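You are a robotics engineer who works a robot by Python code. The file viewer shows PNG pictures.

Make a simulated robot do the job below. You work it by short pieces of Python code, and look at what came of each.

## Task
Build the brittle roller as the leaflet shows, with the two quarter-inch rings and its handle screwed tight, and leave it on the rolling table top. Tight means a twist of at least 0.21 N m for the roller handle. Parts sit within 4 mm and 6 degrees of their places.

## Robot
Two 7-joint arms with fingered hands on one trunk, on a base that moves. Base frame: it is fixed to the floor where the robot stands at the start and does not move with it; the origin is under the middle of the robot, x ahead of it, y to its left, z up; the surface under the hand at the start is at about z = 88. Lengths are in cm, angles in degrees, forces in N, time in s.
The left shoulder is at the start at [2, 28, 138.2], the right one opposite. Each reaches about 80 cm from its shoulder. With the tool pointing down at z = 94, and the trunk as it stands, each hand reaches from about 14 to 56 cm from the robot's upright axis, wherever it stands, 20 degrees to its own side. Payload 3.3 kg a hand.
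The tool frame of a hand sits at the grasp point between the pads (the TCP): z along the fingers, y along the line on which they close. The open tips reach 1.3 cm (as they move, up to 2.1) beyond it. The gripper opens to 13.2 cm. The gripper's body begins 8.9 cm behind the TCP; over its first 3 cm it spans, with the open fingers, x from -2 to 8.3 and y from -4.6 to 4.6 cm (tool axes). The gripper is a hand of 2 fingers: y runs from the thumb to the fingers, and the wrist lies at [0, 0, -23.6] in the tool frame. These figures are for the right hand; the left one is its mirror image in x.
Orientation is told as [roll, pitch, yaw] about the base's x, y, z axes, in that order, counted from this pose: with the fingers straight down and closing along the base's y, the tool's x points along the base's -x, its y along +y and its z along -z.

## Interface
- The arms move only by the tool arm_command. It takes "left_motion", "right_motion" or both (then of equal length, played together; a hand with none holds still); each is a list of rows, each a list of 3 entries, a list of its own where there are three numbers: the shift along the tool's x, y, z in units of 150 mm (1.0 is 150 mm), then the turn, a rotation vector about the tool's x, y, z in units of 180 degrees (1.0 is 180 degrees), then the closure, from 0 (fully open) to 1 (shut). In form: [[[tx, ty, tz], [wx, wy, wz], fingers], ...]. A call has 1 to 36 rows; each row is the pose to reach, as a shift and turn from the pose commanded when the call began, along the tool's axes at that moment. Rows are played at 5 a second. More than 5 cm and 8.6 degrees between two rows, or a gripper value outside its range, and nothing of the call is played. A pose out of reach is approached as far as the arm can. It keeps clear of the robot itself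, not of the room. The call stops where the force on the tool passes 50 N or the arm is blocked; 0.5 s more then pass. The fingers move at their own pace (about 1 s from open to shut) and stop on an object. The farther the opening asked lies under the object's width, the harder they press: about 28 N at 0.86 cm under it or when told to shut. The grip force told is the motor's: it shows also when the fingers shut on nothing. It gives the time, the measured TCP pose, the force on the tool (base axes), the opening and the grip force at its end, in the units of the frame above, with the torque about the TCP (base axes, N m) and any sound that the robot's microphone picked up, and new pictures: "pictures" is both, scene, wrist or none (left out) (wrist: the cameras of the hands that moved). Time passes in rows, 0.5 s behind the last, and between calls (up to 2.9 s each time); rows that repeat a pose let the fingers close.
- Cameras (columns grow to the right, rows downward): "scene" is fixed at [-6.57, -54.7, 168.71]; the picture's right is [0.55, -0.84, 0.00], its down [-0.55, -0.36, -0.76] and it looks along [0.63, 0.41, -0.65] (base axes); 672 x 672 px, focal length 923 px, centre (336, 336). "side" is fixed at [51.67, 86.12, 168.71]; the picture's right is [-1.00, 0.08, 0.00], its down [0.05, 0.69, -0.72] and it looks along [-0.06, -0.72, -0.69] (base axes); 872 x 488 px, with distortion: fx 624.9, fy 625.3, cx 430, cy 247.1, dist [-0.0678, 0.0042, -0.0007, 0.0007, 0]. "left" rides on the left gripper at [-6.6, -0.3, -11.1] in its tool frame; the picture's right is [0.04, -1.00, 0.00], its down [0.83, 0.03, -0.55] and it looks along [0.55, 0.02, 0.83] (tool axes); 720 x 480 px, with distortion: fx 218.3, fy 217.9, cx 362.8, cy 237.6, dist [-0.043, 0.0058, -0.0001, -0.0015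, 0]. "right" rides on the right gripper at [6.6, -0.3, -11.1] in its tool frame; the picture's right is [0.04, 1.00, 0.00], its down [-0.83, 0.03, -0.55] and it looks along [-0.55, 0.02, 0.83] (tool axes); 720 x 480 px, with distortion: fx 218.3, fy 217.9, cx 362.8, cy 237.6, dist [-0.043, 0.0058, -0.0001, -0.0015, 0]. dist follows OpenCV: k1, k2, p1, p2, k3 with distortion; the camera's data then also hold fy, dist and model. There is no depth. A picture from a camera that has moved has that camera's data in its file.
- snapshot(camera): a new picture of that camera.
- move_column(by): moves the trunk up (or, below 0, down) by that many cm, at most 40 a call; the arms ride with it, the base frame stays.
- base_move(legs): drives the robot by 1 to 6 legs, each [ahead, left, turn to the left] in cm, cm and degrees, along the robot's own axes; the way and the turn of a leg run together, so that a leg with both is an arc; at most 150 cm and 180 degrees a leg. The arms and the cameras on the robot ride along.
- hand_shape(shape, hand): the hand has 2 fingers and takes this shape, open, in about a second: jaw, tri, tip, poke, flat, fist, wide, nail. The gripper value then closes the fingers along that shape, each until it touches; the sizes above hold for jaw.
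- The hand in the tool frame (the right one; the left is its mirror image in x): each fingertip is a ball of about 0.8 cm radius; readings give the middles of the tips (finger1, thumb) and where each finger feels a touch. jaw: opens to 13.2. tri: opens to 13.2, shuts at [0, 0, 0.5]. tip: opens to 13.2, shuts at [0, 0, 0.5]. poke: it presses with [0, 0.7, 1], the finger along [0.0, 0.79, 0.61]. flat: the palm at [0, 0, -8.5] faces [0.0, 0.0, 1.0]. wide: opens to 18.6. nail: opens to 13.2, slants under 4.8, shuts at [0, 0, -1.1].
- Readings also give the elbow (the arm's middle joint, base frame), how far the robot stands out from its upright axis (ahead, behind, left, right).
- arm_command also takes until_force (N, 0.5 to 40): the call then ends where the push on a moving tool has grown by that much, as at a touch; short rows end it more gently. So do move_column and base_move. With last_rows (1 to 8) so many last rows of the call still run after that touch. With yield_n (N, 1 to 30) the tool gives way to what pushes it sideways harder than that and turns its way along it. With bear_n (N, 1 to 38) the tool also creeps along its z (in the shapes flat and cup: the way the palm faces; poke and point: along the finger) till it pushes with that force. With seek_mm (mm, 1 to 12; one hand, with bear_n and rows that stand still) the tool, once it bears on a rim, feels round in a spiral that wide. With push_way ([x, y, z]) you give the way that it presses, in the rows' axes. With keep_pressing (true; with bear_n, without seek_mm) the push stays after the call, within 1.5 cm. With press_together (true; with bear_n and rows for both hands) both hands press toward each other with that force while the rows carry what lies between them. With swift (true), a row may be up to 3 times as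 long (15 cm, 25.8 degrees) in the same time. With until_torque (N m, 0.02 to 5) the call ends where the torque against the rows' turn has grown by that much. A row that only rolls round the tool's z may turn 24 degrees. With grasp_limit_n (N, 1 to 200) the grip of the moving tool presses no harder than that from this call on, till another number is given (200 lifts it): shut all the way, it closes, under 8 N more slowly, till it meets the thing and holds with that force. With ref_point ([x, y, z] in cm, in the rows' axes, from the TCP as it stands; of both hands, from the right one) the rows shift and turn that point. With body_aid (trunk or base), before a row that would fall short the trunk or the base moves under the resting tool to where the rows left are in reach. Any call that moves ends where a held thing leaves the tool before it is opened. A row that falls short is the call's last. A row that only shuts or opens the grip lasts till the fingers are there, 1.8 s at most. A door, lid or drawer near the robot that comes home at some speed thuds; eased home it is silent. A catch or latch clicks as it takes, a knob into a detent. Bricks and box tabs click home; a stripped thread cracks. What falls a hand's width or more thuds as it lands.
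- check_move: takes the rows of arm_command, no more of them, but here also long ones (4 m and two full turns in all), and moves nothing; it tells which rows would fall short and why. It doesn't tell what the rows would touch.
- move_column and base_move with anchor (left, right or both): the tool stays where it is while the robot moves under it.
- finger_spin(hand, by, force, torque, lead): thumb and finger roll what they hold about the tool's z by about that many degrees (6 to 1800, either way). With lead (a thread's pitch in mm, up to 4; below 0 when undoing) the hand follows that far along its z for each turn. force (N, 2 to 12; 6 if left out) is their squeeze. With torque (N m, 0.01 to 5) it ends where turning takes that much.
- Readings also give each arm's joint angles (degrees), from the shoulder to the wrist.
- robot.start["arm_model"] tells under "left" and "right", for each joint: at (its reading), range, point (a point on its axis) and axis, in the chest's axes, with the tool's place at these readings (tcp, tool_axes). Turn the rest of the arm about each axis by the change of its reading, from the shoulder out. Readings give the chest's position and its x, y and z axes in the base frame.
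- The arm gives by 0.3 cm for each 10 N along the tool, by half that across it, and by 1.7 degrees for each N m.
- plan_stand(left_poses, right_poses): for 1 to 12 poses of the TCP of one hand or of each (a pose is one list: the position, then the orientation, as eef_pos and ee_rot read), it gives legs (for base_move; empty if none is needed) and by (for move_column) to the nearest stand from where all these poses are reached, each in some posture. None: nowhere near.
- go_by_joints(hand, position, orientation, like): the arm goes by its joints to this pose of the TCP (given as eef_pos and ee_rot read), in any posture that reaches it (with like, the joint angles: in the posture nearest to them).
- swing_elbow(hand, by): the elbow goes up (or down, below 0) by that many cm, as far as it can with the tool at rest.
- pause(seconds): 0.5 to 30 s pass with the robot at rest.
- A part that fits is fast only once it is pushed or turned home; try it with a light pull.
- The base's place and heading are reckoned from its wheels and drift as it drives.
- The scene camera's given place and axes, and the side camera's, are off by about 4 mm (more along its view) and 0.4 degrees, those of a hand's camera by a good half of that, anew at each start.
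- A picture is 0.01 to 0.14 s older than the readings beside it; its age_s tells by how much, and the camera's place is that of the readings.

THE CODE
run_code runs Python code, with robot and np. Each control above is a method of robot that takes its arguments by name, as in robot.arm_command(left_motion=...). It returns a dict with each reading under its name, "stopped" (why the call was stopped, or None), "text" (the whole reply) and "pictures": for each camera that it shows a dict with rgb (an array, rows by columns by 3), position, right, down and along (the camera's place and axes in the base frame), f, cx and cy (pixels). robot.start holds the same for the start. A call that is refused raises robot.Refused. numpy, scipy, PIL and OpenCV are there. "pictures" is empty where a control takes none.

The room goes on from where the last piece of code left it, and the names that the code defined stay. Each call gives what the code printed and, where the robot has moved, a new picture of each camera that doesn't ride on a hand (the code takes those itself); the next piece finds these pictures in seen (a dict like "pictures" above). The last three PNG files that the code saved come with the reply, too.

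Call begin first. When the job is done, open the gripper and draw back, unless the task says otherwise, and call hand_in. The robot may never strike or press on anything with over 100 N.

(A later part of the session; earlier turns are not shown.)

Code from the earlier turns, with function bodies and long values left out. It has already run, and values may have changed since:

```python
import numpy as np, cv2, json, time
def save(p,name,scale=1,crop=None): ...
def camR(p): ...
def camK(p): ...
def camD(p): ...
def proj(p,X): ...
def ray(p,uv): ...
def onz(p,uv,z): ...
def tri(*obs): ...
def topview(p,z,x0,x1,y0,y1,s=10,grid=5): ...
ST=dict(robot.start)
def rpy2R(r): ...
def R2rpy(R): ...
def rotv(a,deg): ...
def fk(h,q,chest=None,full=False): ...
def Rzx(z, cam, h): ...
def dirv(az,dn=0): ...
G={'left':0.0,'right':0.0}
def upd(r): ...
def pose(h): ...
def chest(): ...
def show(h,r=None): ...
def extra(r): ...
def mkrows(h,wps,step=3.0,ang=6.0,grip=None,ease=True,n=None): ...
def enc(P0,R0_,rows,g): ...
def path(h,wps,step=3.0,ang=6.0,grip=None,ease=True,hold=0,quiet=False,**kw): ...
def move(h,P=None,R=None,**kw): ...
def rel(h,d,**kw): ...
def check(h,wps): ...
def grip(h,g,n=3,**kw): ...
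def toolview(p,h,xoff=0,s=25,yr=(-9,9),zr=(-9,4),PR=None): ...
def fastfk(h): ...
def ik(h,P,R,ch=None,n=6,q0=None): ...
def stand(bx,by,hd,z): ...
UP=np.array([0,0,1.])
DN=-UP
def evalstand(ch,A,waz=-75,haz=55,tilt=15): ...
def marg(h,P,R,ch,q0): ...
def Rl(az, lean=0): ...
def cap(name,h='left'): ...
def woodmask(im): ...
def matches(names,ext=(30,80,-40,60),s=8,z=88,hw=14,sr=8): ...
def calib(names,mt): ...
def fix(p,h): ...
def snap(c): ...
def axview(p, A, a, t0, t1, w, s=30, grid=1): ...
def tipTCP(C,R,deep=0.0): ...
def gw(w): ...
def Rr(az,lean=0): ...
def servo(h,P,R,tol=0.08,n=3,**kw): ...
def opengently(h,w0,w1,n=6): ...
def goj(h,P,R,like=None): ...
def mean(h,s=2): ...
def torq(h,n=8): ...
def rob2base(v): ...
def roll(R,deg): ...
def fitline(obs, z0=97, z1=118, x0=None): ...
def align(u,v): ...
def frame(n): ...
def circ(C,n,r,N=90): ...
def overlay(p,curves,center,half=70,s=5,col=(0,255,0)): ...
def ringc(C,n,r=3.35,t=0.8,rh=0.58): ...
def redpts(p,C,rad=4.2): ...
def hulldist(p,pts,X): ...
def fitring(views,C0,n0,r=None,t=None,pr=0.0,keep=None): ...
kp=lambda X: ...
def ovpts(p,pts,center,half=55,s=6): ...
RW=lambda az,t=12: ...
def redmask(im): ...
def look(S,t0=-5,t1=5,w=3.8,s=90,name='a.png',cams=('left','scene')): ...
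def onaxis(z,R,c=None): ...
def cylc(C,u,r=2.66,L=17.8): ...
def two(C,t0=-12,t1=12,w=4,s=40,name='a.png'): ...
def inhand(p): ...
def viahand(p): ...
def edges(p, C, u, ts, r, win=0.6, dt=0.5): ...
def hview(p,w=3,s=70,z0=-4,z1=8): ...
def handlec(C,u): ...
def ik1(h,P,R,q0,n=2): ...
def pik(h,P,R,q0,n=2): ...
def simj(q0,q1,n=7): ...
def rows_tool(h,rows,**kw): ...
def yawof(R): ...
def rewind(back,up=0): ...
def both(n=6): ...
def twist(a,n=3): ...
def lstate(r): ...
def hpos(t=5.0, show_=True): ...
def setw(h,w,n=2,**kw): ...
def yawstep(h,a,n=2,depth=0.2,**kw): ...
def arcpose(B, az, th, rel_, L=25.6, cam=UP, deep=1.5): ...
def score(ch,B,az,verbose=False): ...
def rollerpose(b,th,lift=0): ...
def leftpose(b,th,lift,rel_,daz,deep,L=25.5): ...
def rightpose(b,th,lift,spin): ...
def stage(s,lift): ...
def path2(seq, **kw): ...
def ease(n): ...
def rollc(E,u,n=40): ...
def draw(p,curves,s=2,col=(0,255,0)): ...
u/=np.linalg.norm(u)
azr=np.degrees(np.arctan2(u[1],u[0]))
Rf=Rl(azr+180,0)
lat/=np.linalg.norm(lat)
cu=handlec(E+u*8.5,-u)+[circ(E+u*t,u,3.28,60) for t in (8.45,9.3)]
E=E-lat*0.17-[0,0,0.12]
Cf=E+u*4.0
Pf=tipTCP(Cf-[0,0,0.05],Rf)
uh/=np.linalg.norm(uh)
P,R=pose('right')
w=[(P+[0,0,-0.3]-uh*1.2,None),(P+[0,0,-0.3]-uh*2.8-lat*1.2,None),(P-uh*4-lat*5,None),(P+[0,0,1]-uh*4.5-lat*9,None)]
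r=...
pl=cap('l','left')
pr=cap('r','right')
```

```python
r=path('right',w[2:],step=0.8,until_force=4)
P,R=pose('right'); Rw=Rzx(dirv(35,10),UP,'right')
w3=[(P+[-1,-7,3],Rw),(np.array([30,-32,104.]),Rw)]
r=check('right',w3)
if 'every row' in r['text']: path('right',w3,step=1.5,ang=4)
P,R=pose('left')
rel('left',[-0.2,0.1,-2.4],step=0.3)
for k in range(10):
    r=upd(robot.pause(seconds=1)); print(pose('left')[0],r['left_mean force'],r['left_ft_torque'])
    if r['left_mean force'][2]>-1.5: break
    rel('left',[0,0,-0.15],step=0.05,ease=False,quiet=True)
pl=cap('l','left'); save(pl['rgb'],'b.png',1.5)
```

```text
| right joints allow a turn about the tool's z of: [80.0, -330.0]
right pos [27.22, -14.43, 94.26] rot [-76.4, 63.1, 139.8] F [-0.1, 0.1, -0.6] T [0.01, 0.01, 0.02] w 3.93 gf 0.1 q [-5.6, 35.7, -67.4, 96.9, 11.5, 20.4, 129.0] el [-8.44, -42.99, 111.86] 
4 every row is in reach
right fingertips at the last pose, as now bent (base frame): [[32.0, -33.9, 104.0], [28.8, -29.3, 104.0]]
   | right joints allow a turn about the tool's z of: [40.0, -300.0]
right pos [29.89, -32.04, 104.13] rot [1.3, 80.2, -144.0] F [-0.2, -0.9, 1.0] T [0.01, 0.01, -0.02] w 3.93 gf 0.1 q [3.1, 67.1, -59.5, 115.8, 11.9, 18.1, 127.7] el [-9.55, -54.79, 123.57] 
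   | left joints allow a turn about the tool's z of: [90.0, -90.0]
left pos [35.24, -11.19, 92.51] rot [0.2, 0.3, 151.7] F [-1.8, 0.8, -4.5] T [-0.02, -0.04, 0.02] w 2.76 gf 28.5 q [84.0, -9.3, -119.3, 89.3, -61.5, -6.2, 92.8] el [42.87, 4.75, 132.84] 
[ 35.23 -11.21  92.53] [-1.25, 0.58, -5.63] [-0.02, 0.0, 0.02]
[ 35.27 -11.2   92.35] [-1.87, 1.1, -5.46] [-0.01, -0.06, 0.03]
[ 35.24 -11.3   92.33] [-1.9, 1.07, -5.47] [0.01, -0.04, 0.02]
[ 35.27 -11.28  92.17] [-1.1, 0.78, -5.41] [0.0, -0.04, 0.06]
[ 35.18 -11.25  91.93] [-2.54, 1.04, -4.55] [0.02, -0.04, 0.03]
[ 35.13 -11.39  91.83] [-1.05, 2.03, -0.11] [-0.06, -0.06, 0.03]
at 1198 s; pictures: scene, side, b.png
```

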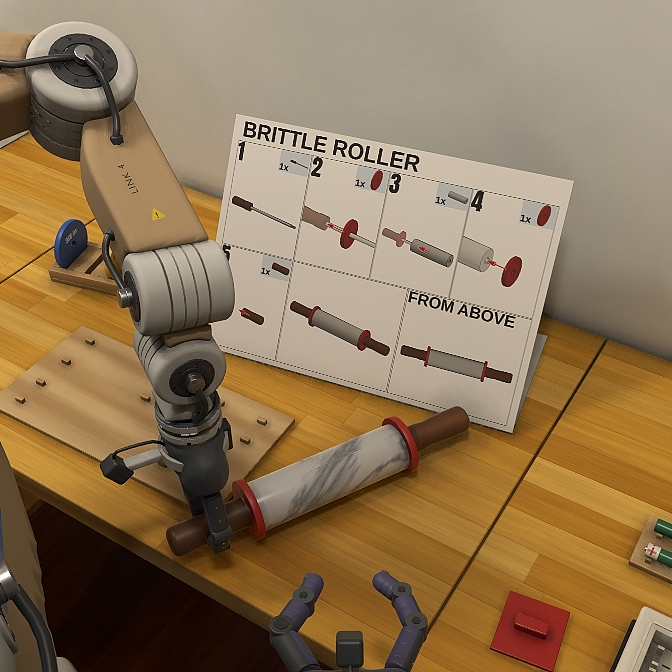

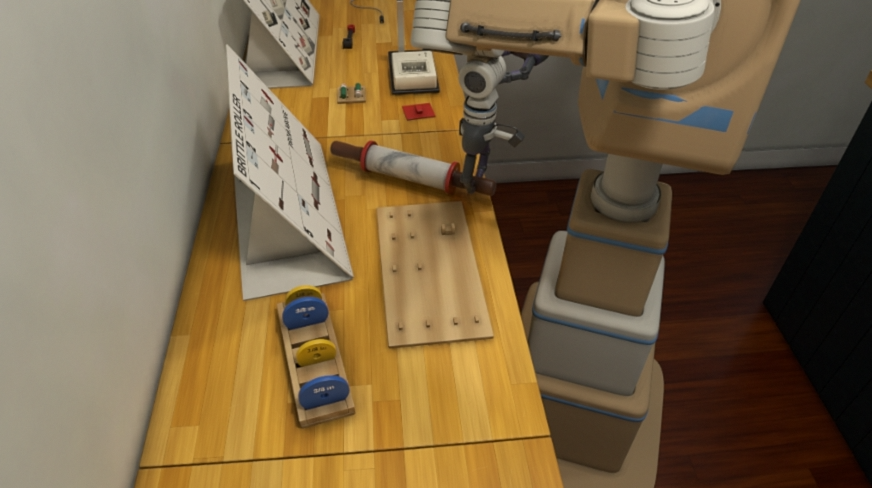

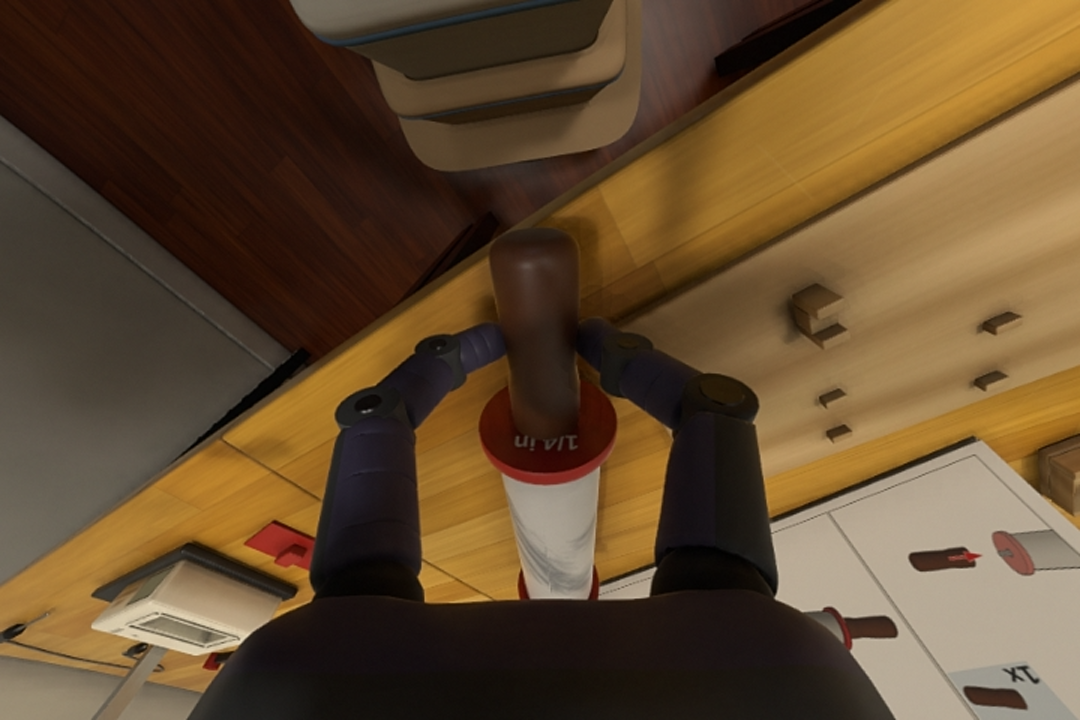

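```python
PL,RL=pose('left'); tipL=PL+RL[:,2]*0.45
u0=dirv(azr); Cn=np.array([tipL[0],tipL[1],91.28])+u0*(34.3-4.0); print(Cn)
u1=dirv(-50); CL1=np.array([35.8,-10.3,91.28]); Cn1=CL1+u1*30.3; print(Cn1)
def Rright(azr_,lean,camfar=False):
    a=dirv(azr_); z=DN*np.cos(np.radians(lean))+a*np.sin(np.radians(lean)); return Rzx(z,a if camfar else -a,'right')
def best(h,P,R,ch,seeds):
    c,C=ch; out=[]
    for q in seeds:
        e,mg,q,ps=ik1(h,C.T@(P-c),C.T@R,q,40); out.append((mg if e<0.1 else -e,q))
    return max(out,key=lambda a:a[0])
qL=ST['left_joint angles']; qR=[[70,40,-110,70,-50,10,0],[70,40,-110,70,-50,10,150]]
res=[]
for hd in (-12,0,10):
  for bx in (4,8,12):
    for by in (-3,2):
      for z in (128,137):
        ch=stand(bx,by,hd,z); m=[]
        m.append(best('left',PL,RL,ch,[qL])[0]); R1_=Rl(130,0); m.append(best('left',tipTCP(CL1,R1_),R1_,ch,[qL])[0])
        for C_,a in((Cn,azr),(Cn1,-50)):
            R_=Rright(a,15,True); m.append(best('right',tipTCP(C_,R_),R_,ch,qR)[0])
        res.append((min(m),hd,bx,by,z,np.round(m)))
res.sort(key=lambda a:-a[0])
for r_ in res[:12]: print(r_)
```

```text
[ 61.78 -25.81  91.28]
[ 55.28 -33.51  91.28]
(np.float64(5.384967580023542), -12, 8, -3, 128, array([ 5.,  7., 11., 14.]))
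(np.float64(3.1507927847885924), -12, 12, -3, 137, array([ 3.,  5., 13., 23.]))
(np.float64(2.4775450869409497), -12, 12, -3, 128, array([ 2.,  5., 16., 14.]))
(np.float64(-0.829450451251234), -12, 8, -3, 137, array([ 5.,  7., -1., 19.]))
(np.float64(-1.755173610505515), -12, 4, -3, 128, array([ 7.,  9., -2., 15.]))
(np.float64(-3.6574540358500807), -12, 4, 2, 128, array([-4., -2., -1., 15.]))
(np.float64(-3.7867913899938723), -12, 8, 2, 128, array([-4., -2., 16., 15.]))
(np.float64(-4.144373535747802), -12, 4, -3, 137, array([ 6.,  8., -4., 12.]))
(np.float64(-5.116390270824902), -12, 12, 2, 128, array([-5., -3., 19., 15.]))
(np.float64(-5.227795689698644), 0, 8, -3, 128, array([-5., -4., 17., 13.]))
(np.float64(-5.64391002322949), 0, 12, -3, 128, array([-6., -4., 16., 12.]))
(np.float64(-5.777064867596051), -12, 8, 2, 137, array([-6., -4., -0., 23.]))
at 1198 s; pictures: none, as the robot has not moved
```

```python
res=[]
for hd in (-22,-15,-8):
  for bx in (5,8,10):
    for by in (-5,-8,-11):
      if (np.array([37-bx,-31-by])@dirv(hd)[:2])<32: continue
      for z in (126,132):
        ch=stand(bx,by,hd,z); m=[]
        m.append(best('left',PL,RL,ch,[qL])[0]); R1_=Rl(130,0); m.append(best('left',tipTCP(CL1,R1_),R1_,ch,[qL])[0])
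        for C_,a in((Cn,azr),(Cn1,-50)):
            R_=Rright(a,15,True); m.append(best('right',tipTCP(C_,R_),R_,ch,qR)[0])
        res.append((min(m),hd,bx,by,z,np.round(m)))
res.sort(key=lambda a:-a[0])
for r_ in res[:12]: print(r_)
```

```text
(np.float64(7.724896292147051), -15, 10, -5, 126, array([10., 12.,  8., 13.]))
(np.float64(6.6842407849657945), -8, 5, -5, 126, array([ 7.,  9., 10., 13.]))
(np.float64(5.520987668003144), -8, 8, -5, 126, array([ 6.,  7., 13., 13.]))
(np.float64(5.483586241018202), -15, 10, -5, 132, array([10., 12.,  5., 16.]))
(np.float64(5.119934079451994), -8, 8, -5, 132, array([ 5.,  7., 13., 15.]))
(np.float64(4.935033054450429), -8, 5, -8, 126, array([12., 14.,  5., 12.]))
(np.float64(3.6972197401954645), -15, 10, -8, 126, array([15., 17.,  4., 12.]))
(np.float64(3.297906598837301), -15, 8, -5, 126, array([12., 14.,  3., 13.]))
(np.float64(0.12229915609188424), -15, 10, -8, 132, array([15., 17.,  0., 16.]))
(np.float64(-0.35012620959173724), -8, 5, -11, 126, array([18., 19., -0., 12.]))
(np.float64(-0.4465809646635942), -8, 5, -5, 132, array([ 6.,  8., -0., 20.]))
(np.float64(-0.7176722030954281), -15, 8, -5, 132, array([11., 13., -1., 16.]))
at 1198 s; pictures: none, as the robot has not moved
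```

```python
ch=stand(7,-6,-8,127)
for far in (True,False):
    R_=Rright(azr,15,far); print(far,[ (round(s_[1]),s_[2].round(0)) for s_ in ik('right',tipTCP(Cn,R_),R_,ch,6) if s_[0]<0.1][:3])
Rt_=Rright(azr-14,15,True); Pt=np.array([38,-38,114.])
for s_ in ik('right',Pt,Rt_,None,8)[:4]: print(round(s_[0],2),round(s_[1]),s_[2].round(0))
r=check('right',[(np.array([33,-36,112.]),Rzx(dirv(15,40),UP,'right')),(Pt,Rt_)])
```

```text
True [(9, array([ 54., -14., -23.,  45.,  12., -89., 124.])), (6, array([ 55., -17., -23.,  41.,  28., -87., 110.]))]
False [(13, array([ 66., -10., -26.,  27., -48., -77.,  -0.])), (13, array([ 66., -10., -26.,  27., -48., -76.,  -0.])), (13, array([ 61., -10., -21.,  35., -39., -83., -10.]))]
0.0 14 [ 120.   18. -117.  108.  -70.    7.  -73.]
8.61 0 [-66. 147.  71. 109. -78.   4. -74.]
18.34 0 [  39.   -4.  -18.  116.   -1. -115.  128.]
18.66 0 [  42.    3.  -27.  116.   13. -115.  124.]
8 right hand would fall short: row 3, 4, 5, 6, 7, 8 (row 3: joint 4, 7 at its end (1 is at the shoulder); short by 1.4 cm and 5.0 degrees; another posture of the arm reaches the last pose; with body_aid the robot looks for a place from which the rows are in reach)
right fingertips at the last pose, as now bent (base frame): [[36.4, -40.0, 113.5], [40.2, -35.8, 113.5]]
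at 1198 s; pictures: scene, side
```

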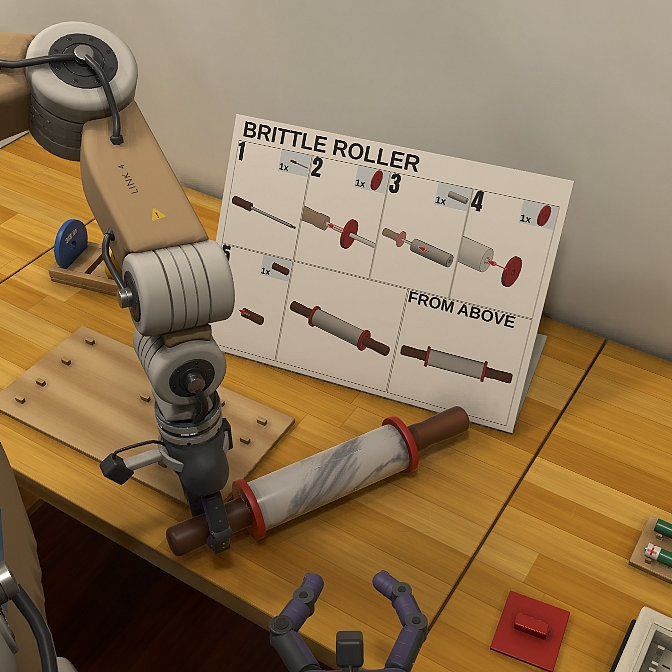

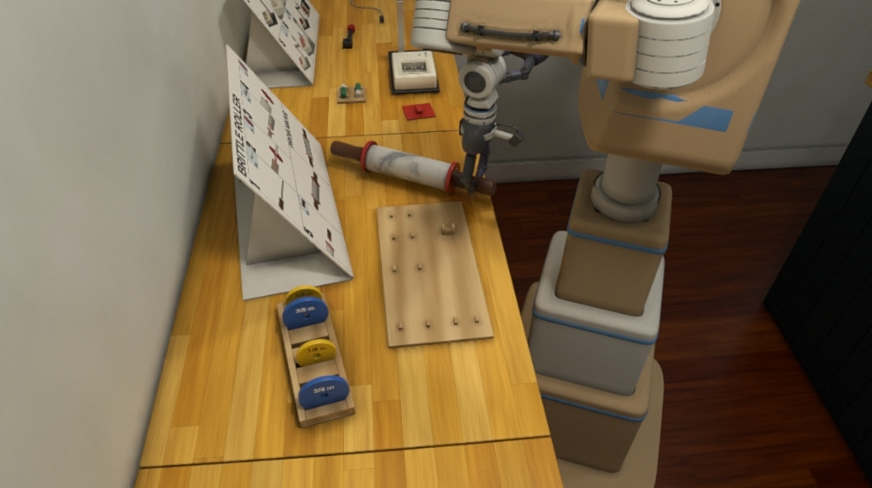

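```python
for lean in (0,15):
    R_=Rright(azr,lean,False); print(lean,best('right',tipTCP(Cn,R_),R_,ch,[[110,5,-115,60,-60,40,110]]))
P,R=pose('right')
path('right',[(np.array([33,-36,110.]),Rzx(dirv(25,15),UP,'right'))],step=2,ang=5)
r=rows_tool('right',[([0,0,0],a) for a in np.arange(15,181,15)]) if ST["right joints allow a turn about the tool's z of"][0]>185 else rows_tool('right',[([0,0,0],-a) for a in np.arange(15,181,15)])
Rt_=Rright(azr-14,10,False); Pt=np.array([41,-40,113.])
w=[(np.array([39,-38,111.]),Rzx(dirv(15,50),DN,'right')),(Pt,Rt_)]
r=check('right',w)
```

```text
0 (np.float64(-23.622206440753725), array([  88.47,  -15.32, -147.  ,   12.8 ,   -5.16,   74.59,  121.09]))
15 (np.float64(-3.0849605155188105), array([  88.22,  -20.69, -147.  ,   22.73,  -51.69,   37.29,   84.46]))
   | right joints allow a turn about the tool's z of: [30.0, -310.0]
right pos [33.09, -35.82, 109.95] rot [0.2, 74.7, -154.4] F [0.3, 0.2, 0.5] T [0.02, 0.0, 0.0] w 3.93 gf 0.1 q [6.7, 74.5, -53.6, 128.3, 11.0, -0.7, 138.2] el [-9.6, -56.45, 127.35] 
   | right joints allow a turn about the tool's z of: [210.0, -130.0]
right pos [33.25, -36.03, 109.93] rot [-0.2, -74.9, 25.2] F [0.3, -0.2, -0.4] T [0.04, 0.01, -0.03] w 3.93 gf 0.1 q [8.8, 74.7, -56.5, 128.2, 12.4, -0.9, -41.8] el [-9.47, -56.49, 127.92] 
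8 every row is in reach
right fingertips at the last pose, as now bent (base frame): [[42.9, -37.8, 112.5], [39.1, -41.9, 112.5]]
at 1202 s; pictures: scene, side
```

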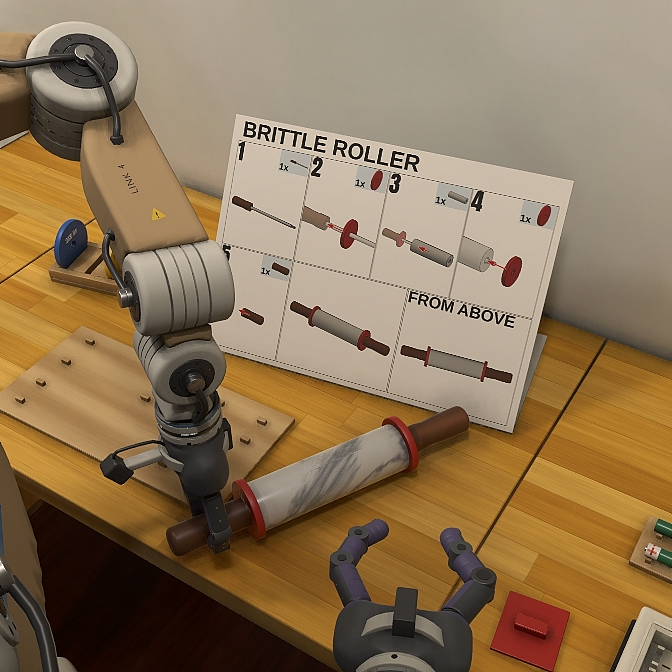

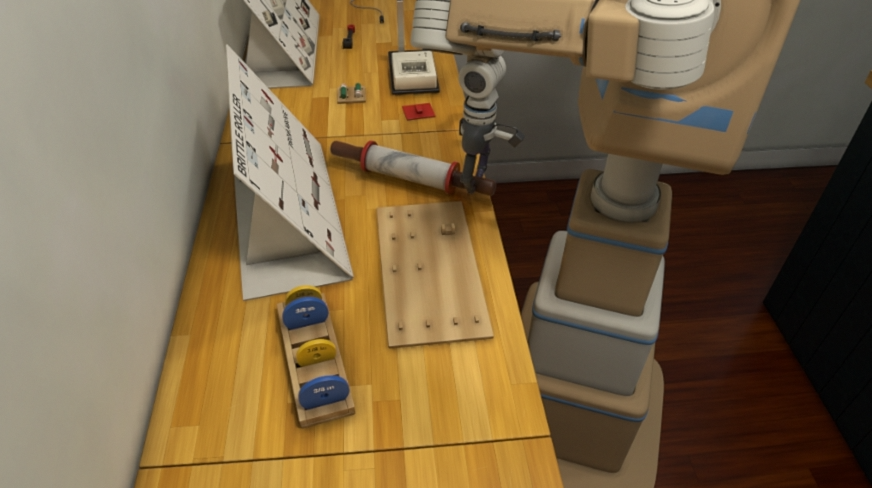

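```python
for st in ((8,-4.5,-7,126),(8,-4.5,-7,131)):
  ch=stand(*st); print(st,'left',round(best('left',PL,RL,ch,[qL])[0]))
  for far in (False,True):
    for lean in (15,25,35):
      out=[]
      for C_,a in((Cn,azr),(Cn-u0*4,azr),(Cn1,-50)):
        for tw in (-15,15):
            R_=rotv(dirv(a),tw)@Rright(a,lean,far)
            m1=best('right',tipTCP(C_,R_),R_,ch,[[100,5,-120,50,-55,30,-80 if far else 95]])[0]
            m2=best('right',tipTCP(C_,R_),R_,ch,[[50,0,-30,50,0,-70,130 if far else -40]])[0]
            out.append('%3.0f/%3.0f'%(m1,m2))
      print(far,lean,*out)
```

```text
(8, -4.5, -7, 126) left 4
False 15 -26/  6  25/ 13 -13/ 10  23/ 12  -3/  2  19/ 13
False 25 -12/ 13  26/ 18  -2/ 11  22/ 20   0/  2  15/ 17
False 35   4/ 19  25/ 27   1/ 12  19/ 29  -1/  3   9/ 19
True 15 -26/  4  27/ 12 -13/  8  25/ 13  -3/  1  20/ 12
True 25 -12/ 10  27/ 16  -2/ 11  24/ 20   1/  1  16/ 16
True 35   3/ 15  26/ 22   2/ 12  20/ 27  -0/  1  11/ 17
(8, -4.5, -7, 131) left 3
False 15 -31/ -1  29/ 16 -20/  9  27/ 14 -10/ 11  23/ 22
False 25 -22/ 11  31/ 21  -7/ 14  28/ 22   4/ 11  18/ 26
False 35   5/ 17  34/ 28   5/ 19  28/ 31   0/ 11  11/ 28
True 15 -31/ -1  31/ 12 -20/  6  29/ 12 -10/ 13  24/ 22
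True 25 -22/  7  33/ 15  -7/ 11  29/ 17   5/ 12  20/ 27
True 35   1/ 11  35/ 19   5/ 15  29/ 22   1/ 12  14/ 22
at 1202 s; pictures: none, as the robot has not moved
```

```python
r=rows_tool('right',[([0,0,0],a) for a in np.arange(15,181,15)])
path('right',[(np.array([33,-42,114.]),Rzx(dirv(5,25),UP,'right'))],step=2,ang=5)
x,y,hd=ST['robot x, y, heading']; d=np.array([7.5-x,-5.5-y,0]); dl=rotv(UP,-hd)@d
print(dl,-8-hd, ST['left_contact_force'])
r=upd(robot.base_move(legs=[[float(dl[0]),float(dl[1]),float(-8-hd)]],anchor='left')); extra(r); show('left',r); show('right',r); print(r['robot x, y, heading'])
both(2)
```

```text
| right joints allow a turn about the tool's z of: [30.0, -310.0]
right pos [33.16, -35.82, 109.95] rot [0.1, 75.0, -155.0] F [0.2, 0.8, 0.5] T [-0.01, 0.01, -0.01] w 3.93 gf 0.0 q [5.8, 74.6, -52.5, 128.8, 11.2, -1.1, 138.3] el [-9.68, -56.35, 127.66] 
   | right joints allow a turn about the tool's z of: [10.0, -320.0]
right pos [33.06, -41.84, 113.99] rot [-0.1, 64.8, -174.5] F [-0.5, 0.4, -0.2] T [0.03, -0.01, -0.01] w 3.93 gf 0.0 q [10.2, 84.2, -47.2, 143.5, 7.9, -31.7, 155.5] el [-10.14, -57.61, 132.33] 
[ 0.93 -2.09  0.  ] 14.3 [-1.1, 1.7, -1.2]
   | cut short: leg 1
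left pos [35.27, -11.47, 91.74] rot [0.1, 0.5, 151.3] F [-0.5, 0.8, 0.2] T [-0.03, -0.02, 0.03] w 2.79 gf 28.5 q [83.3, -15.8, -120.3, 82.2, -60.8, -3.4, 84.0] el [39.51, 5.64, 132.31] 
right pos [38.63, -38.84, 114.03] rot [0.1, 64.9, -165.7] F [-0.2, 0.1, -0.2] T [-0.04, 0.02, 0.0] w 3.93 gf 0.1 q [10.1, 84.3, -47.2, 143.5, 8.1, -31.7, 155.3] el [-1.54, -60.91, 132.52] 
[7.27, -4.65, -13.7]
  yaw -28.7 TL [ 0.01 -0.03  0.04] TR [0.   0.01 0.  ] FL [-1.3  1.  -3. ] FR [ 0.1  0.2 -0.2] tipsL [1.94, -2.14] tipsR [[2.81, 0.58], [-2.89, 0.62]] 2.78 28.3
at 1211 s; pictures: scene, side
```

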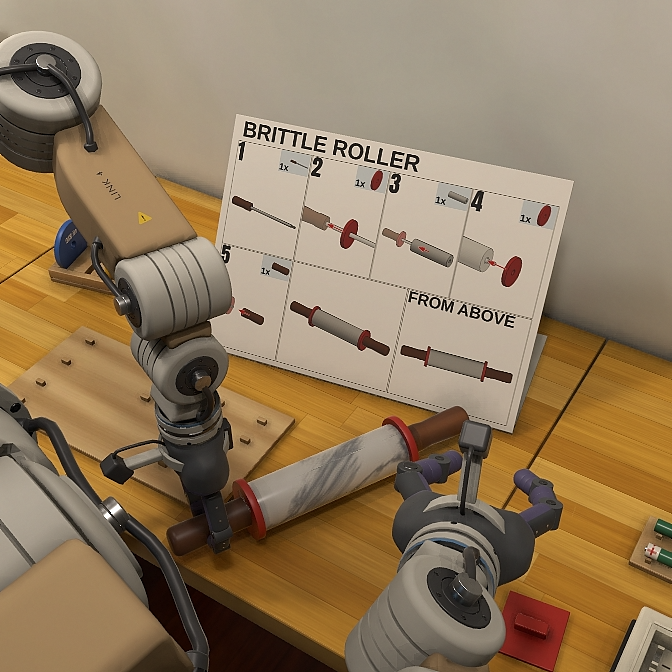

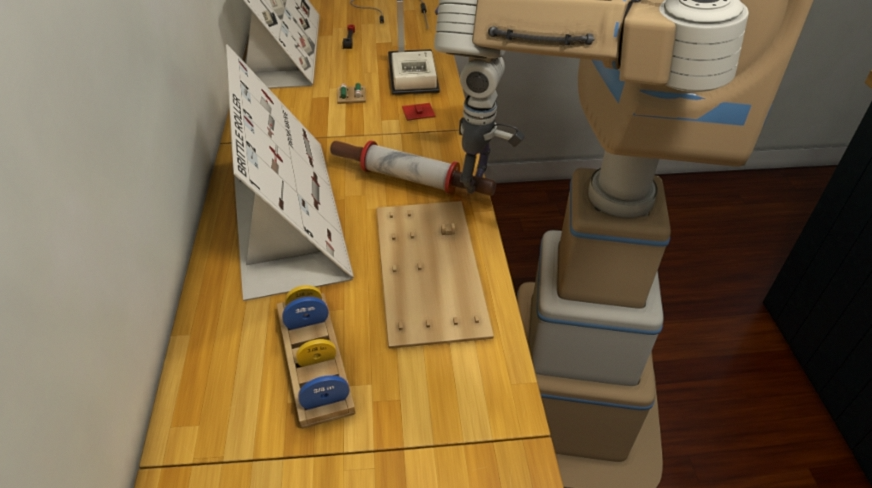

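```python
print(r['text'][-300:])
r=upd(robot.move_column(by=-9,anchor='left')); extra(r); show('left',r); show('right',r); print(r['chest position'])
both(2)
for lean in (28,38):
    R_=Rright(azr,lean,True)
    for C_ in (Cn,Cn-u0*4):
        P_=tipTCP(C_,R_)
        r=check('right',[(P_+[-8,-4,14],Rright(azr+10,lean+10,True)),(P_-R_[:,2]*6,R_),(P_,R_)])
```

```text
_elbow: [-1.54, -60.91, 132.52]
trunk travel left (down, up): [-65.2, 10.9]
robot x, y, heading: [7.27, -4.65, -13.7]
stands out: [41.7, 28.7, 34.1, 63.6]
chest position: [7.52, -4.96, 136.94]
chest axes: [[0.9716, -0.2365, -0.0041], [0.2365, 0.9716, 0.0023], [0.0035, -0.0032, 1.0]]
cut short: leg 1
left pos [35.22, -11.49, 91.89] rot [0.1, 0.4, 151.3] F [-2.7, 1.1, -4.3] T [0.01, -0.07, 0.04] w 2.78 gf 28.0 q [95.9, -12.6, -109.3, 94.2, -69.1, 3.2, 91.6] el [41.04, 7.17, 129.37] 
right pos [38.67, -39.0, 104.98] rot [0.0, 64.7, -165.8] F [-0.2, -0.7, 0.0] T [-0.03, 0.01, 0.05] w 3.93 gf 0.0 q [3.0, 84.3, -39.1, 144.1, 7.1, -31.8, 155.6] el [-1.4, -60.78, 123.26] 
[7.68, -5.05, 127.93]
  yaw -28.7 TL [-0.01 -0.03  0.05] TR [-0.01 -0.01 -0.01] FL [-0.3  0.5 -3.6] FR [0.  0.1 0.2] tipsL [1.94, -2.14] tipsR [[2.81, 0.58], [-2.89, 0.62]] 2.78 28.5
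6 right hand would fall short: row 1, 2, 3, 4, 5, 6 (row 1: joint 4, 7 at its end (1 is at the shoulder); short by 3.3 cm and 8.0 degrees; another posture of the arm reaches the last pose; with body_aid the robot looks for a place from which the rows are in reach)
right fingertips at the last pose, as now bent (base frame): [[60.5, -28.3, 91.4], [63.2, -23.4, 91.4]]
6 right hand would fall short: row 1, 2, 3, 4, 5, 6 (row 1: joint 4 at its end (1 is at the shoulder); short by 4.4 cm and 12.0 degrees; another posture of the arm reaches the last pose; with body_aid the robot looks for a place from which the rows are in reach)
right fingertips at the last pose, as now bent (base frame): [[57.0, -26.4, 91.4], [59.7, -21.5, 91.4]]
6 right hand would fall short: row 1, 2, 3, 4, 5, 6 (row 1: joint 4, 7 at its end (1 is at the shoulder); short by 1.9 cm and 4.0 degrees; another posture of the arm reaches the last pose; with body_aid the robot looks for a place from which the rows are in reach)
right fingertips at the last pose, as now bent (base frame): [[60.5, -28.4, 91.4], [63.2, -23.4, 91.4]]
6 right hand would fall short: row 1, 2, 3, 4, 5, 6 (row 1: joint 4 at its end (1 is at the shoulder); short by 4.4 cm and 10.0 degrees; another posture of the arm reaches the last pose; with body_aid the robot looks for a place from which the rows are in reach)
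right fingertips at the last pose, as now bent (base frame): [[57.0, -26.4, 91.4], [59.7, -21.5, 91.4]]
at 1214 s; pictures: scene, side
```

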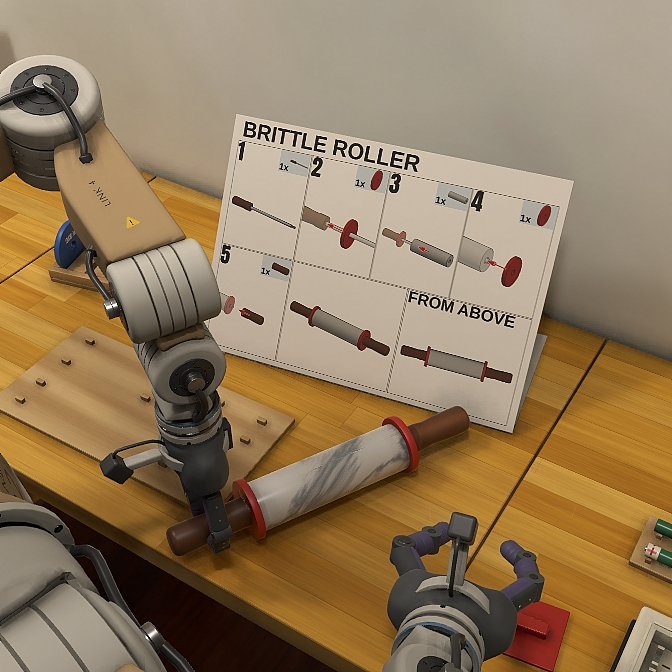

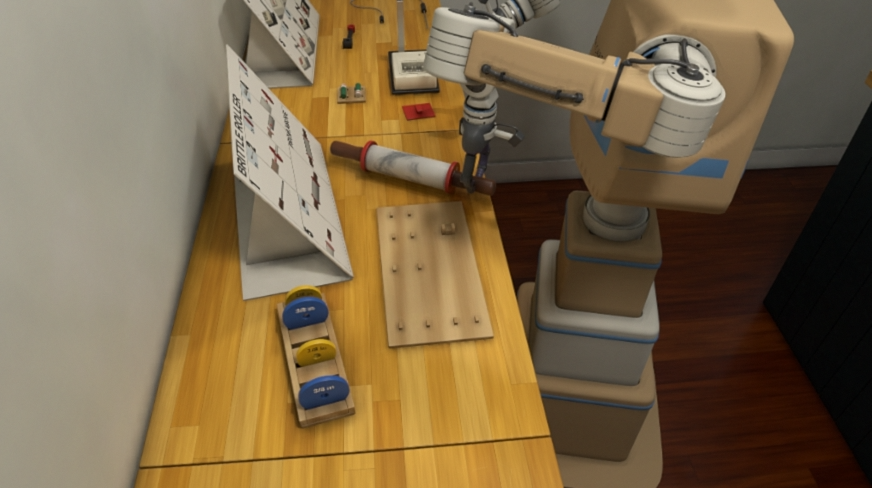

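```python
x,y,hd=ST['robot x, y, heading']; d=np.array([7.5-x,-5.5-y,0]); dl=rotv(UP,-hd)@d
r=upd(robot.base_move(legs=[[float(dl[0]),float(dl[1]),float(-8.5-hd)]],anchor='left')); extra(r); show('left',r); show('right',r); print(r['robot x, y, heading'])
w=[(np.array([53,-33,103.]),Rzx(dirv(8,22),UP,'right'))]
r=check('right',w)
if 'every row' in r['text']:
    path('right',w,step=1.5,ang=4)
    r=upd(robot.swing_elbow(hand='right',by=-14)); show('right',r)
    for lean in (28,38):
        R_=Rright(azr,lean,True); P_=tipTCP(Cn,R_)
        r=check('right',[(P_-R_[:,2]*6+[0,0,2],R_),(P_,R_)])
both(2)
```

```text
left pos [35.03, -11.58, 91.8] rot [-0.2, 0.4, 151.2] F [-0.5, 2.1, -2.2] T [0.04, -0.01, 0.09] w 2.78 gf 27.8 q [96.2, -16.5, -109.6, 90.9, -68.9, 4.5, 87.2] el [39.31, 7.22, 129.82] 
right pos [41.9, -37.08, 104.92] rot [0.0, 64.8, -160.8] F [0.5, -0.7, 0.6] T [0.01, 0.02, 0.02] w 3.93 gf 0.0 q [3.1, 83.9, -39.1, 144.0, 6.9, -32.0, 155.5] el [3.63, -62.42, 122.94] 
[7.95, -5.4, -8.7]
2 every row is in reach
right fingertips at the last pose, as now bent (base frame): [[53.9, -35.6, 102.9], [53.1, -30.1, 102.9]]
   | right joints allow a turn about the tool's z of: [60.0, -320.0]
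right pos [52.86, -32.82, 103.04] rot [-0.1, 67.6, -172.1] F [0.5, 0.4, -0.4] T [0.01, 0.01, 0.01] w 3.93 gf 0.1 q [18.9, 44.8, -42.2, 127.3, 1.1, -52.7, 139.2] el [11.54, -53.63, 107.79] 
right pos [53.03, -32.95, 102.99] rot [0.0, 67.7, -172.1] F [0.6, -0.8, 0.4] T [-0.02, -0.01, 0.02] w 3.93 gf 0.0 q [2.0, 7.8, 0.3, 126.5, -33.3, -54.2, 118.9] el [8.39, -37.81, 99.04] 
5 every row is in reach
right fingertips at the last pose, as now bent (base frame): [[60.5, -28.2, 91.4], [63.2, -23.3, 91.4]]
5 every row is in reach
right fingertips at the last pose, as now bent (base frame): [[60.5, -28.2, 91.4], [63.2, -23.3, 91.4]]
  yaw -28.8 TL [ 0.01 -0.01  0.05] TR [-0.01  0.01 -0.01] FL [ 0.7 -0.1 -4.8] FR [-0.1  0.2  0. ] tipsL [1.94, -2.14] tipsR [[2.81, 0.58], [-2.89, 0.62]] 2.75 28.3
at 1220 s; pictures: scene, side
```

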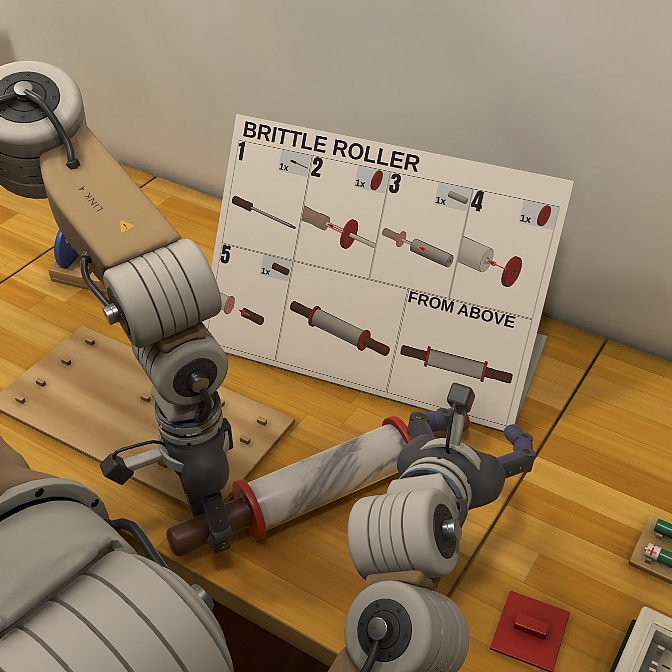

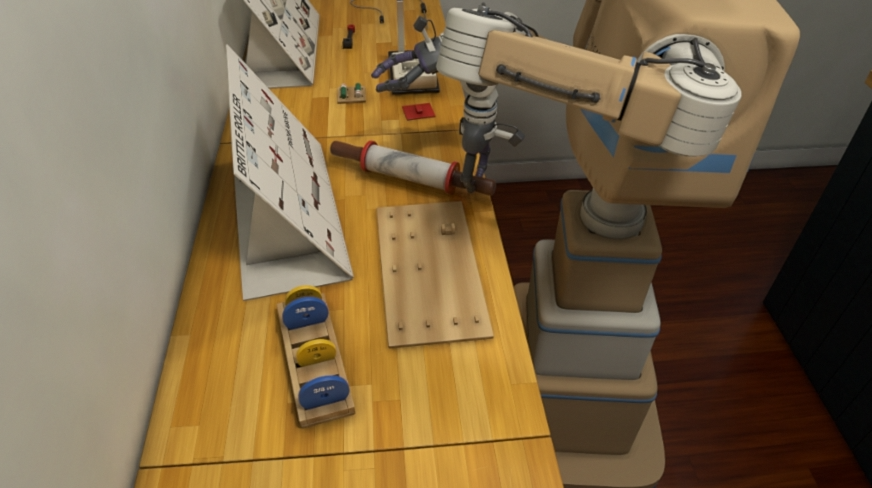

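```python
Rn=Rright(azr,30,True); Pn=tipTCP(Cn,Rn)
setw_=lambda h,w,n=2,**kw: (G.__setitem__(h,gw(w)),hstate(h,upd(robot.arm_command(**{h+'_motion':[[[0,0,0],[0,0,0],float(gw(w))]]*n},**kw))),hstate(h,upd(robot.pause(seconds=0.5))))[-1]
def hstate(h,r): print('   t',r['time_s'],'w',r[h+'_grip_width'],'gf',r[h+'_grasp_force'],'tips',r[h+'_fingertips'],'touch',r.get(h+'_touch'),'F',r[h+'_contact_force'],'T',r[h+'_ft_torque']); return r
setw_('right',5.0,1,grasp_limit_n=6)
path('right',[(Pn-Rn[:,2]*6+[0,0,4],Rn),(Pn-Rn[:,2]*5+[0,0,1],Rn)],step=1.2,ang=3.5)
PL,RL=pose('left'); tipL=PL+RL[:,2]*0.45; E=np.array([tipL[0],tipL[1],91.28])-u0*4.0
pr=cap('r','right'); pl=cap('l','left'); cu=rollc(E,u0)
save(np.hstack([overlay(pr,cu,Cn-u0*3,half=100,s=4),overlay(pl,cu,E+u0*9,half=100,s=4)]),'b.png')
```

```text
t 1221.3 w 4.96 gf 0.0 tips [[-0.06, 3.26, 0.47], [0.05, -3.35, 0.51]] touch None F [0.4, -1.5, 0.1] T [-0.02, 0.02, 0.0]
   t 1221.9 w 4.96 gf 0.0 tips [[-0.06, 3.26, 0.47], [0.05, -3.35, 0.51]] touch None F [-0.6, 0.2, -0.2] T [0.0, -0.02, 0.01]
   | right joints allow a turn about the tool's z of: [90.0, -360.0]
right pos [59.35, -24.39, 97.01] rot [0.0, 29.8, 151.5] F [-0.1, -1.3, -0.2] T [0.0, -0.02, 0.0] w 4.98 gf 0.0 q [48.1, -3.8, -52.7, 76.2, 38.5, -100.7, 119.7] el [28.36, -32.69, 109.66]
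at 1227 s; pictures: scene, side, b.png
```

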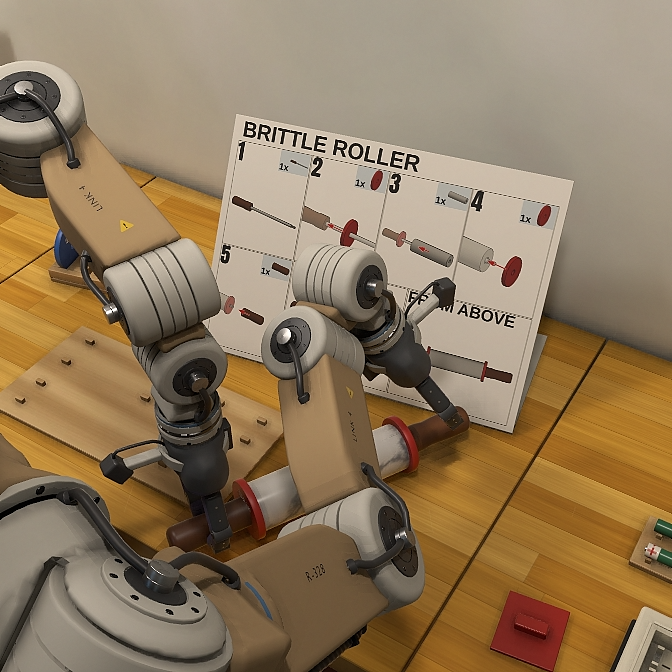

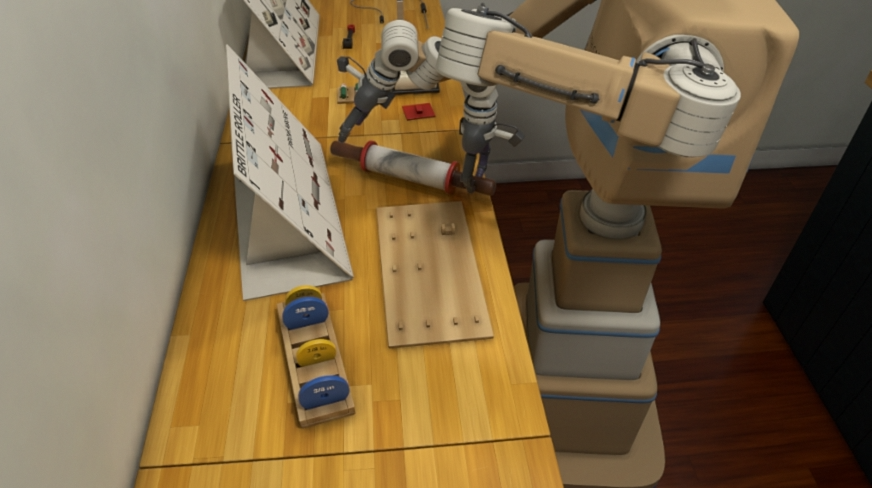

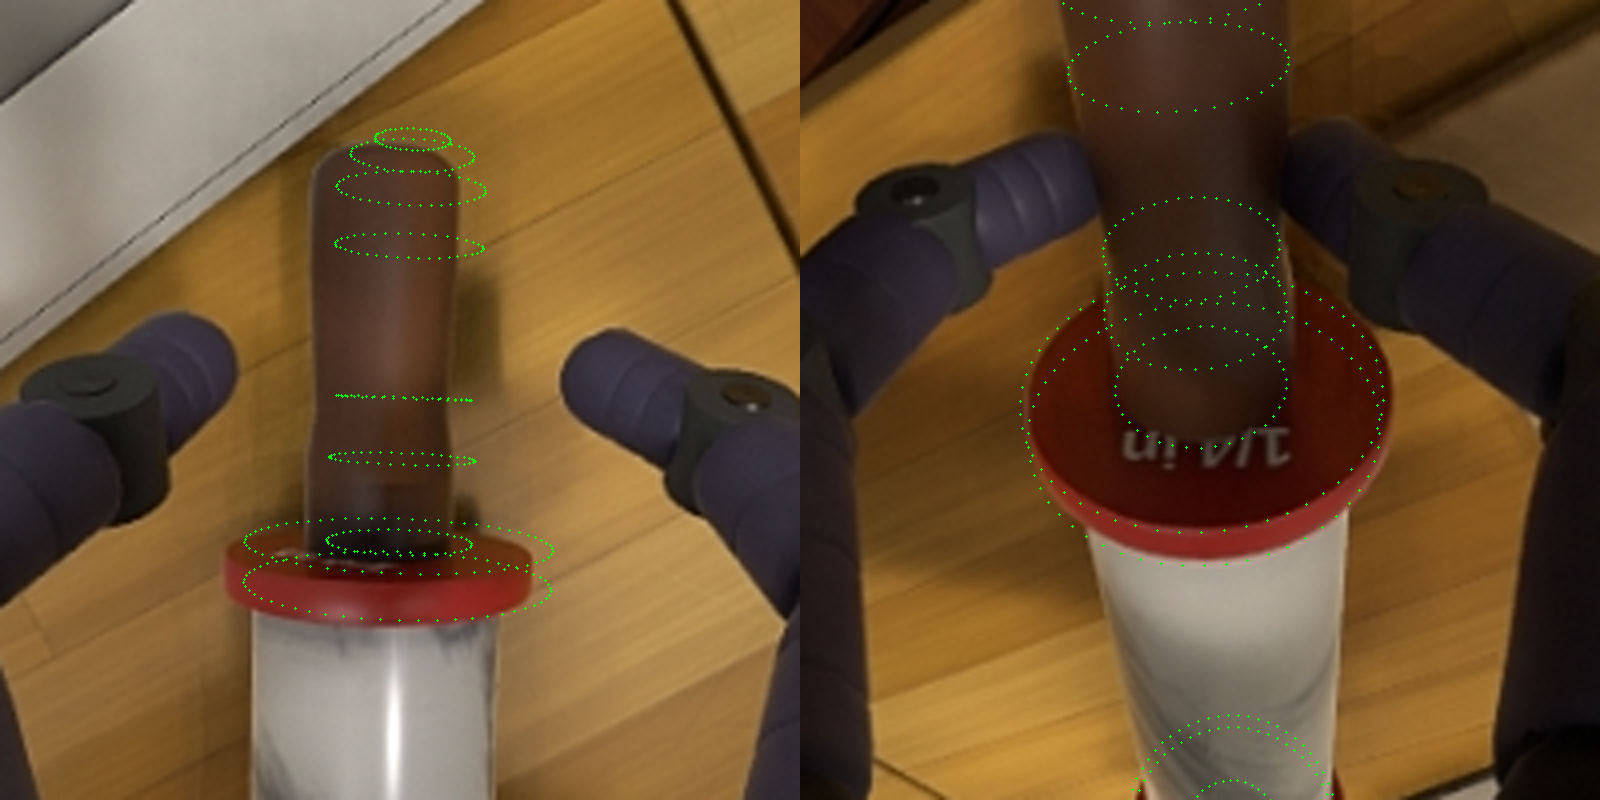

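```python
lat=np.cross(UP,u0)
Cn=E+u0*34.0+lat*0.52; u0=(Cn-E-lat*0.05)/np.linalg.norm(Cn-E); azr=np.degrees(np.arctan2(u0[1],u0[0])); lat=np.cross(UP,u0); print(azr,Cn)
Rn=Rright(azr,30,True); Pn=tipTCP(Cn,Rn)
r=path('right',[(Pn-Rn[:,2]*3,Rn),(Pn,Rn)],step=0.6,until_force=3)
servo('right',Pn,Rn,tol=0.1,n=2)
pr0=cap('r0','right')
setw_('right',3.7,1); setw_('right',2.6,2,grasp_limit_n=6)
pr=cap('r','right'); save(np.hstack([overlay(pr0,handlec(Cn-u0*5.8,u0),Cn,half=100,s=4),overlay(pr,[],Cn,half=100,s=4)]),'b.png')
```

```text
-27.6256586096195 [ 61.85 -25.32  91.28]
   | right joints allow a turn about the tool's z of: [20.0, -360.0]
right pos [61.65, -25.44, 91.75] rot [-0.3, 30.4, 152.6] F [-0.7, 0.0, 0.5] T [0.04, 0.01, 0.0] w 4.98 gf 0.0 q [43.5, -8.1, -44.3, 64.3, 34.4, -85.3, 116.7] el [27.04, -30.69, 108.42] 
right pos [61.63, -25.26, 91.68] rot [0.2, 30.0, 152.3] F [0.5, -0.6, 0.7] T [0.0, -0.01, 0.01] w 4.98 gf 0.0 q [44.1, -8.7, -44.7, 63.0, 34.6, -85.7, 117.2] el [27.01, -30.69, 108.8] 
   t 1232.5 w 3.67 gf 0.0 tips [[0.01, 2.61, 0.51], [-0.05, -2.66, 0.46]] touch None F [-0.5, 0.5, 0.3] T [0.02, 0.0, 0.02]
   t 1233.0 w 3.68 gf 0.0 tips [[0.01, 2.61, 0.51], [-0.05, -2.66, 0.46]] touch None F [-0.1, 0.1, -0.2] T [0.0, 0.03, -0.01]
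   t 1234.1 w 2.89 gf 6.1 tips [[0.03, 2.36, 0.59], [-0.04, -2.26, 0.41]] touch None F [-0.3, -0.7, -0.1] T [0.01, -0.03, 0.03]
   t 1234.6 w 2.88 gf 6.0 tips [[0.03, 2.36, 0.59], [-0.04, -2.26, 0.41]] touch None F [-0.3, 0.3, 0.0] T [-0.02, -0.03, 0.02]
at 1235 s; pictures: scene, side, b.png
```

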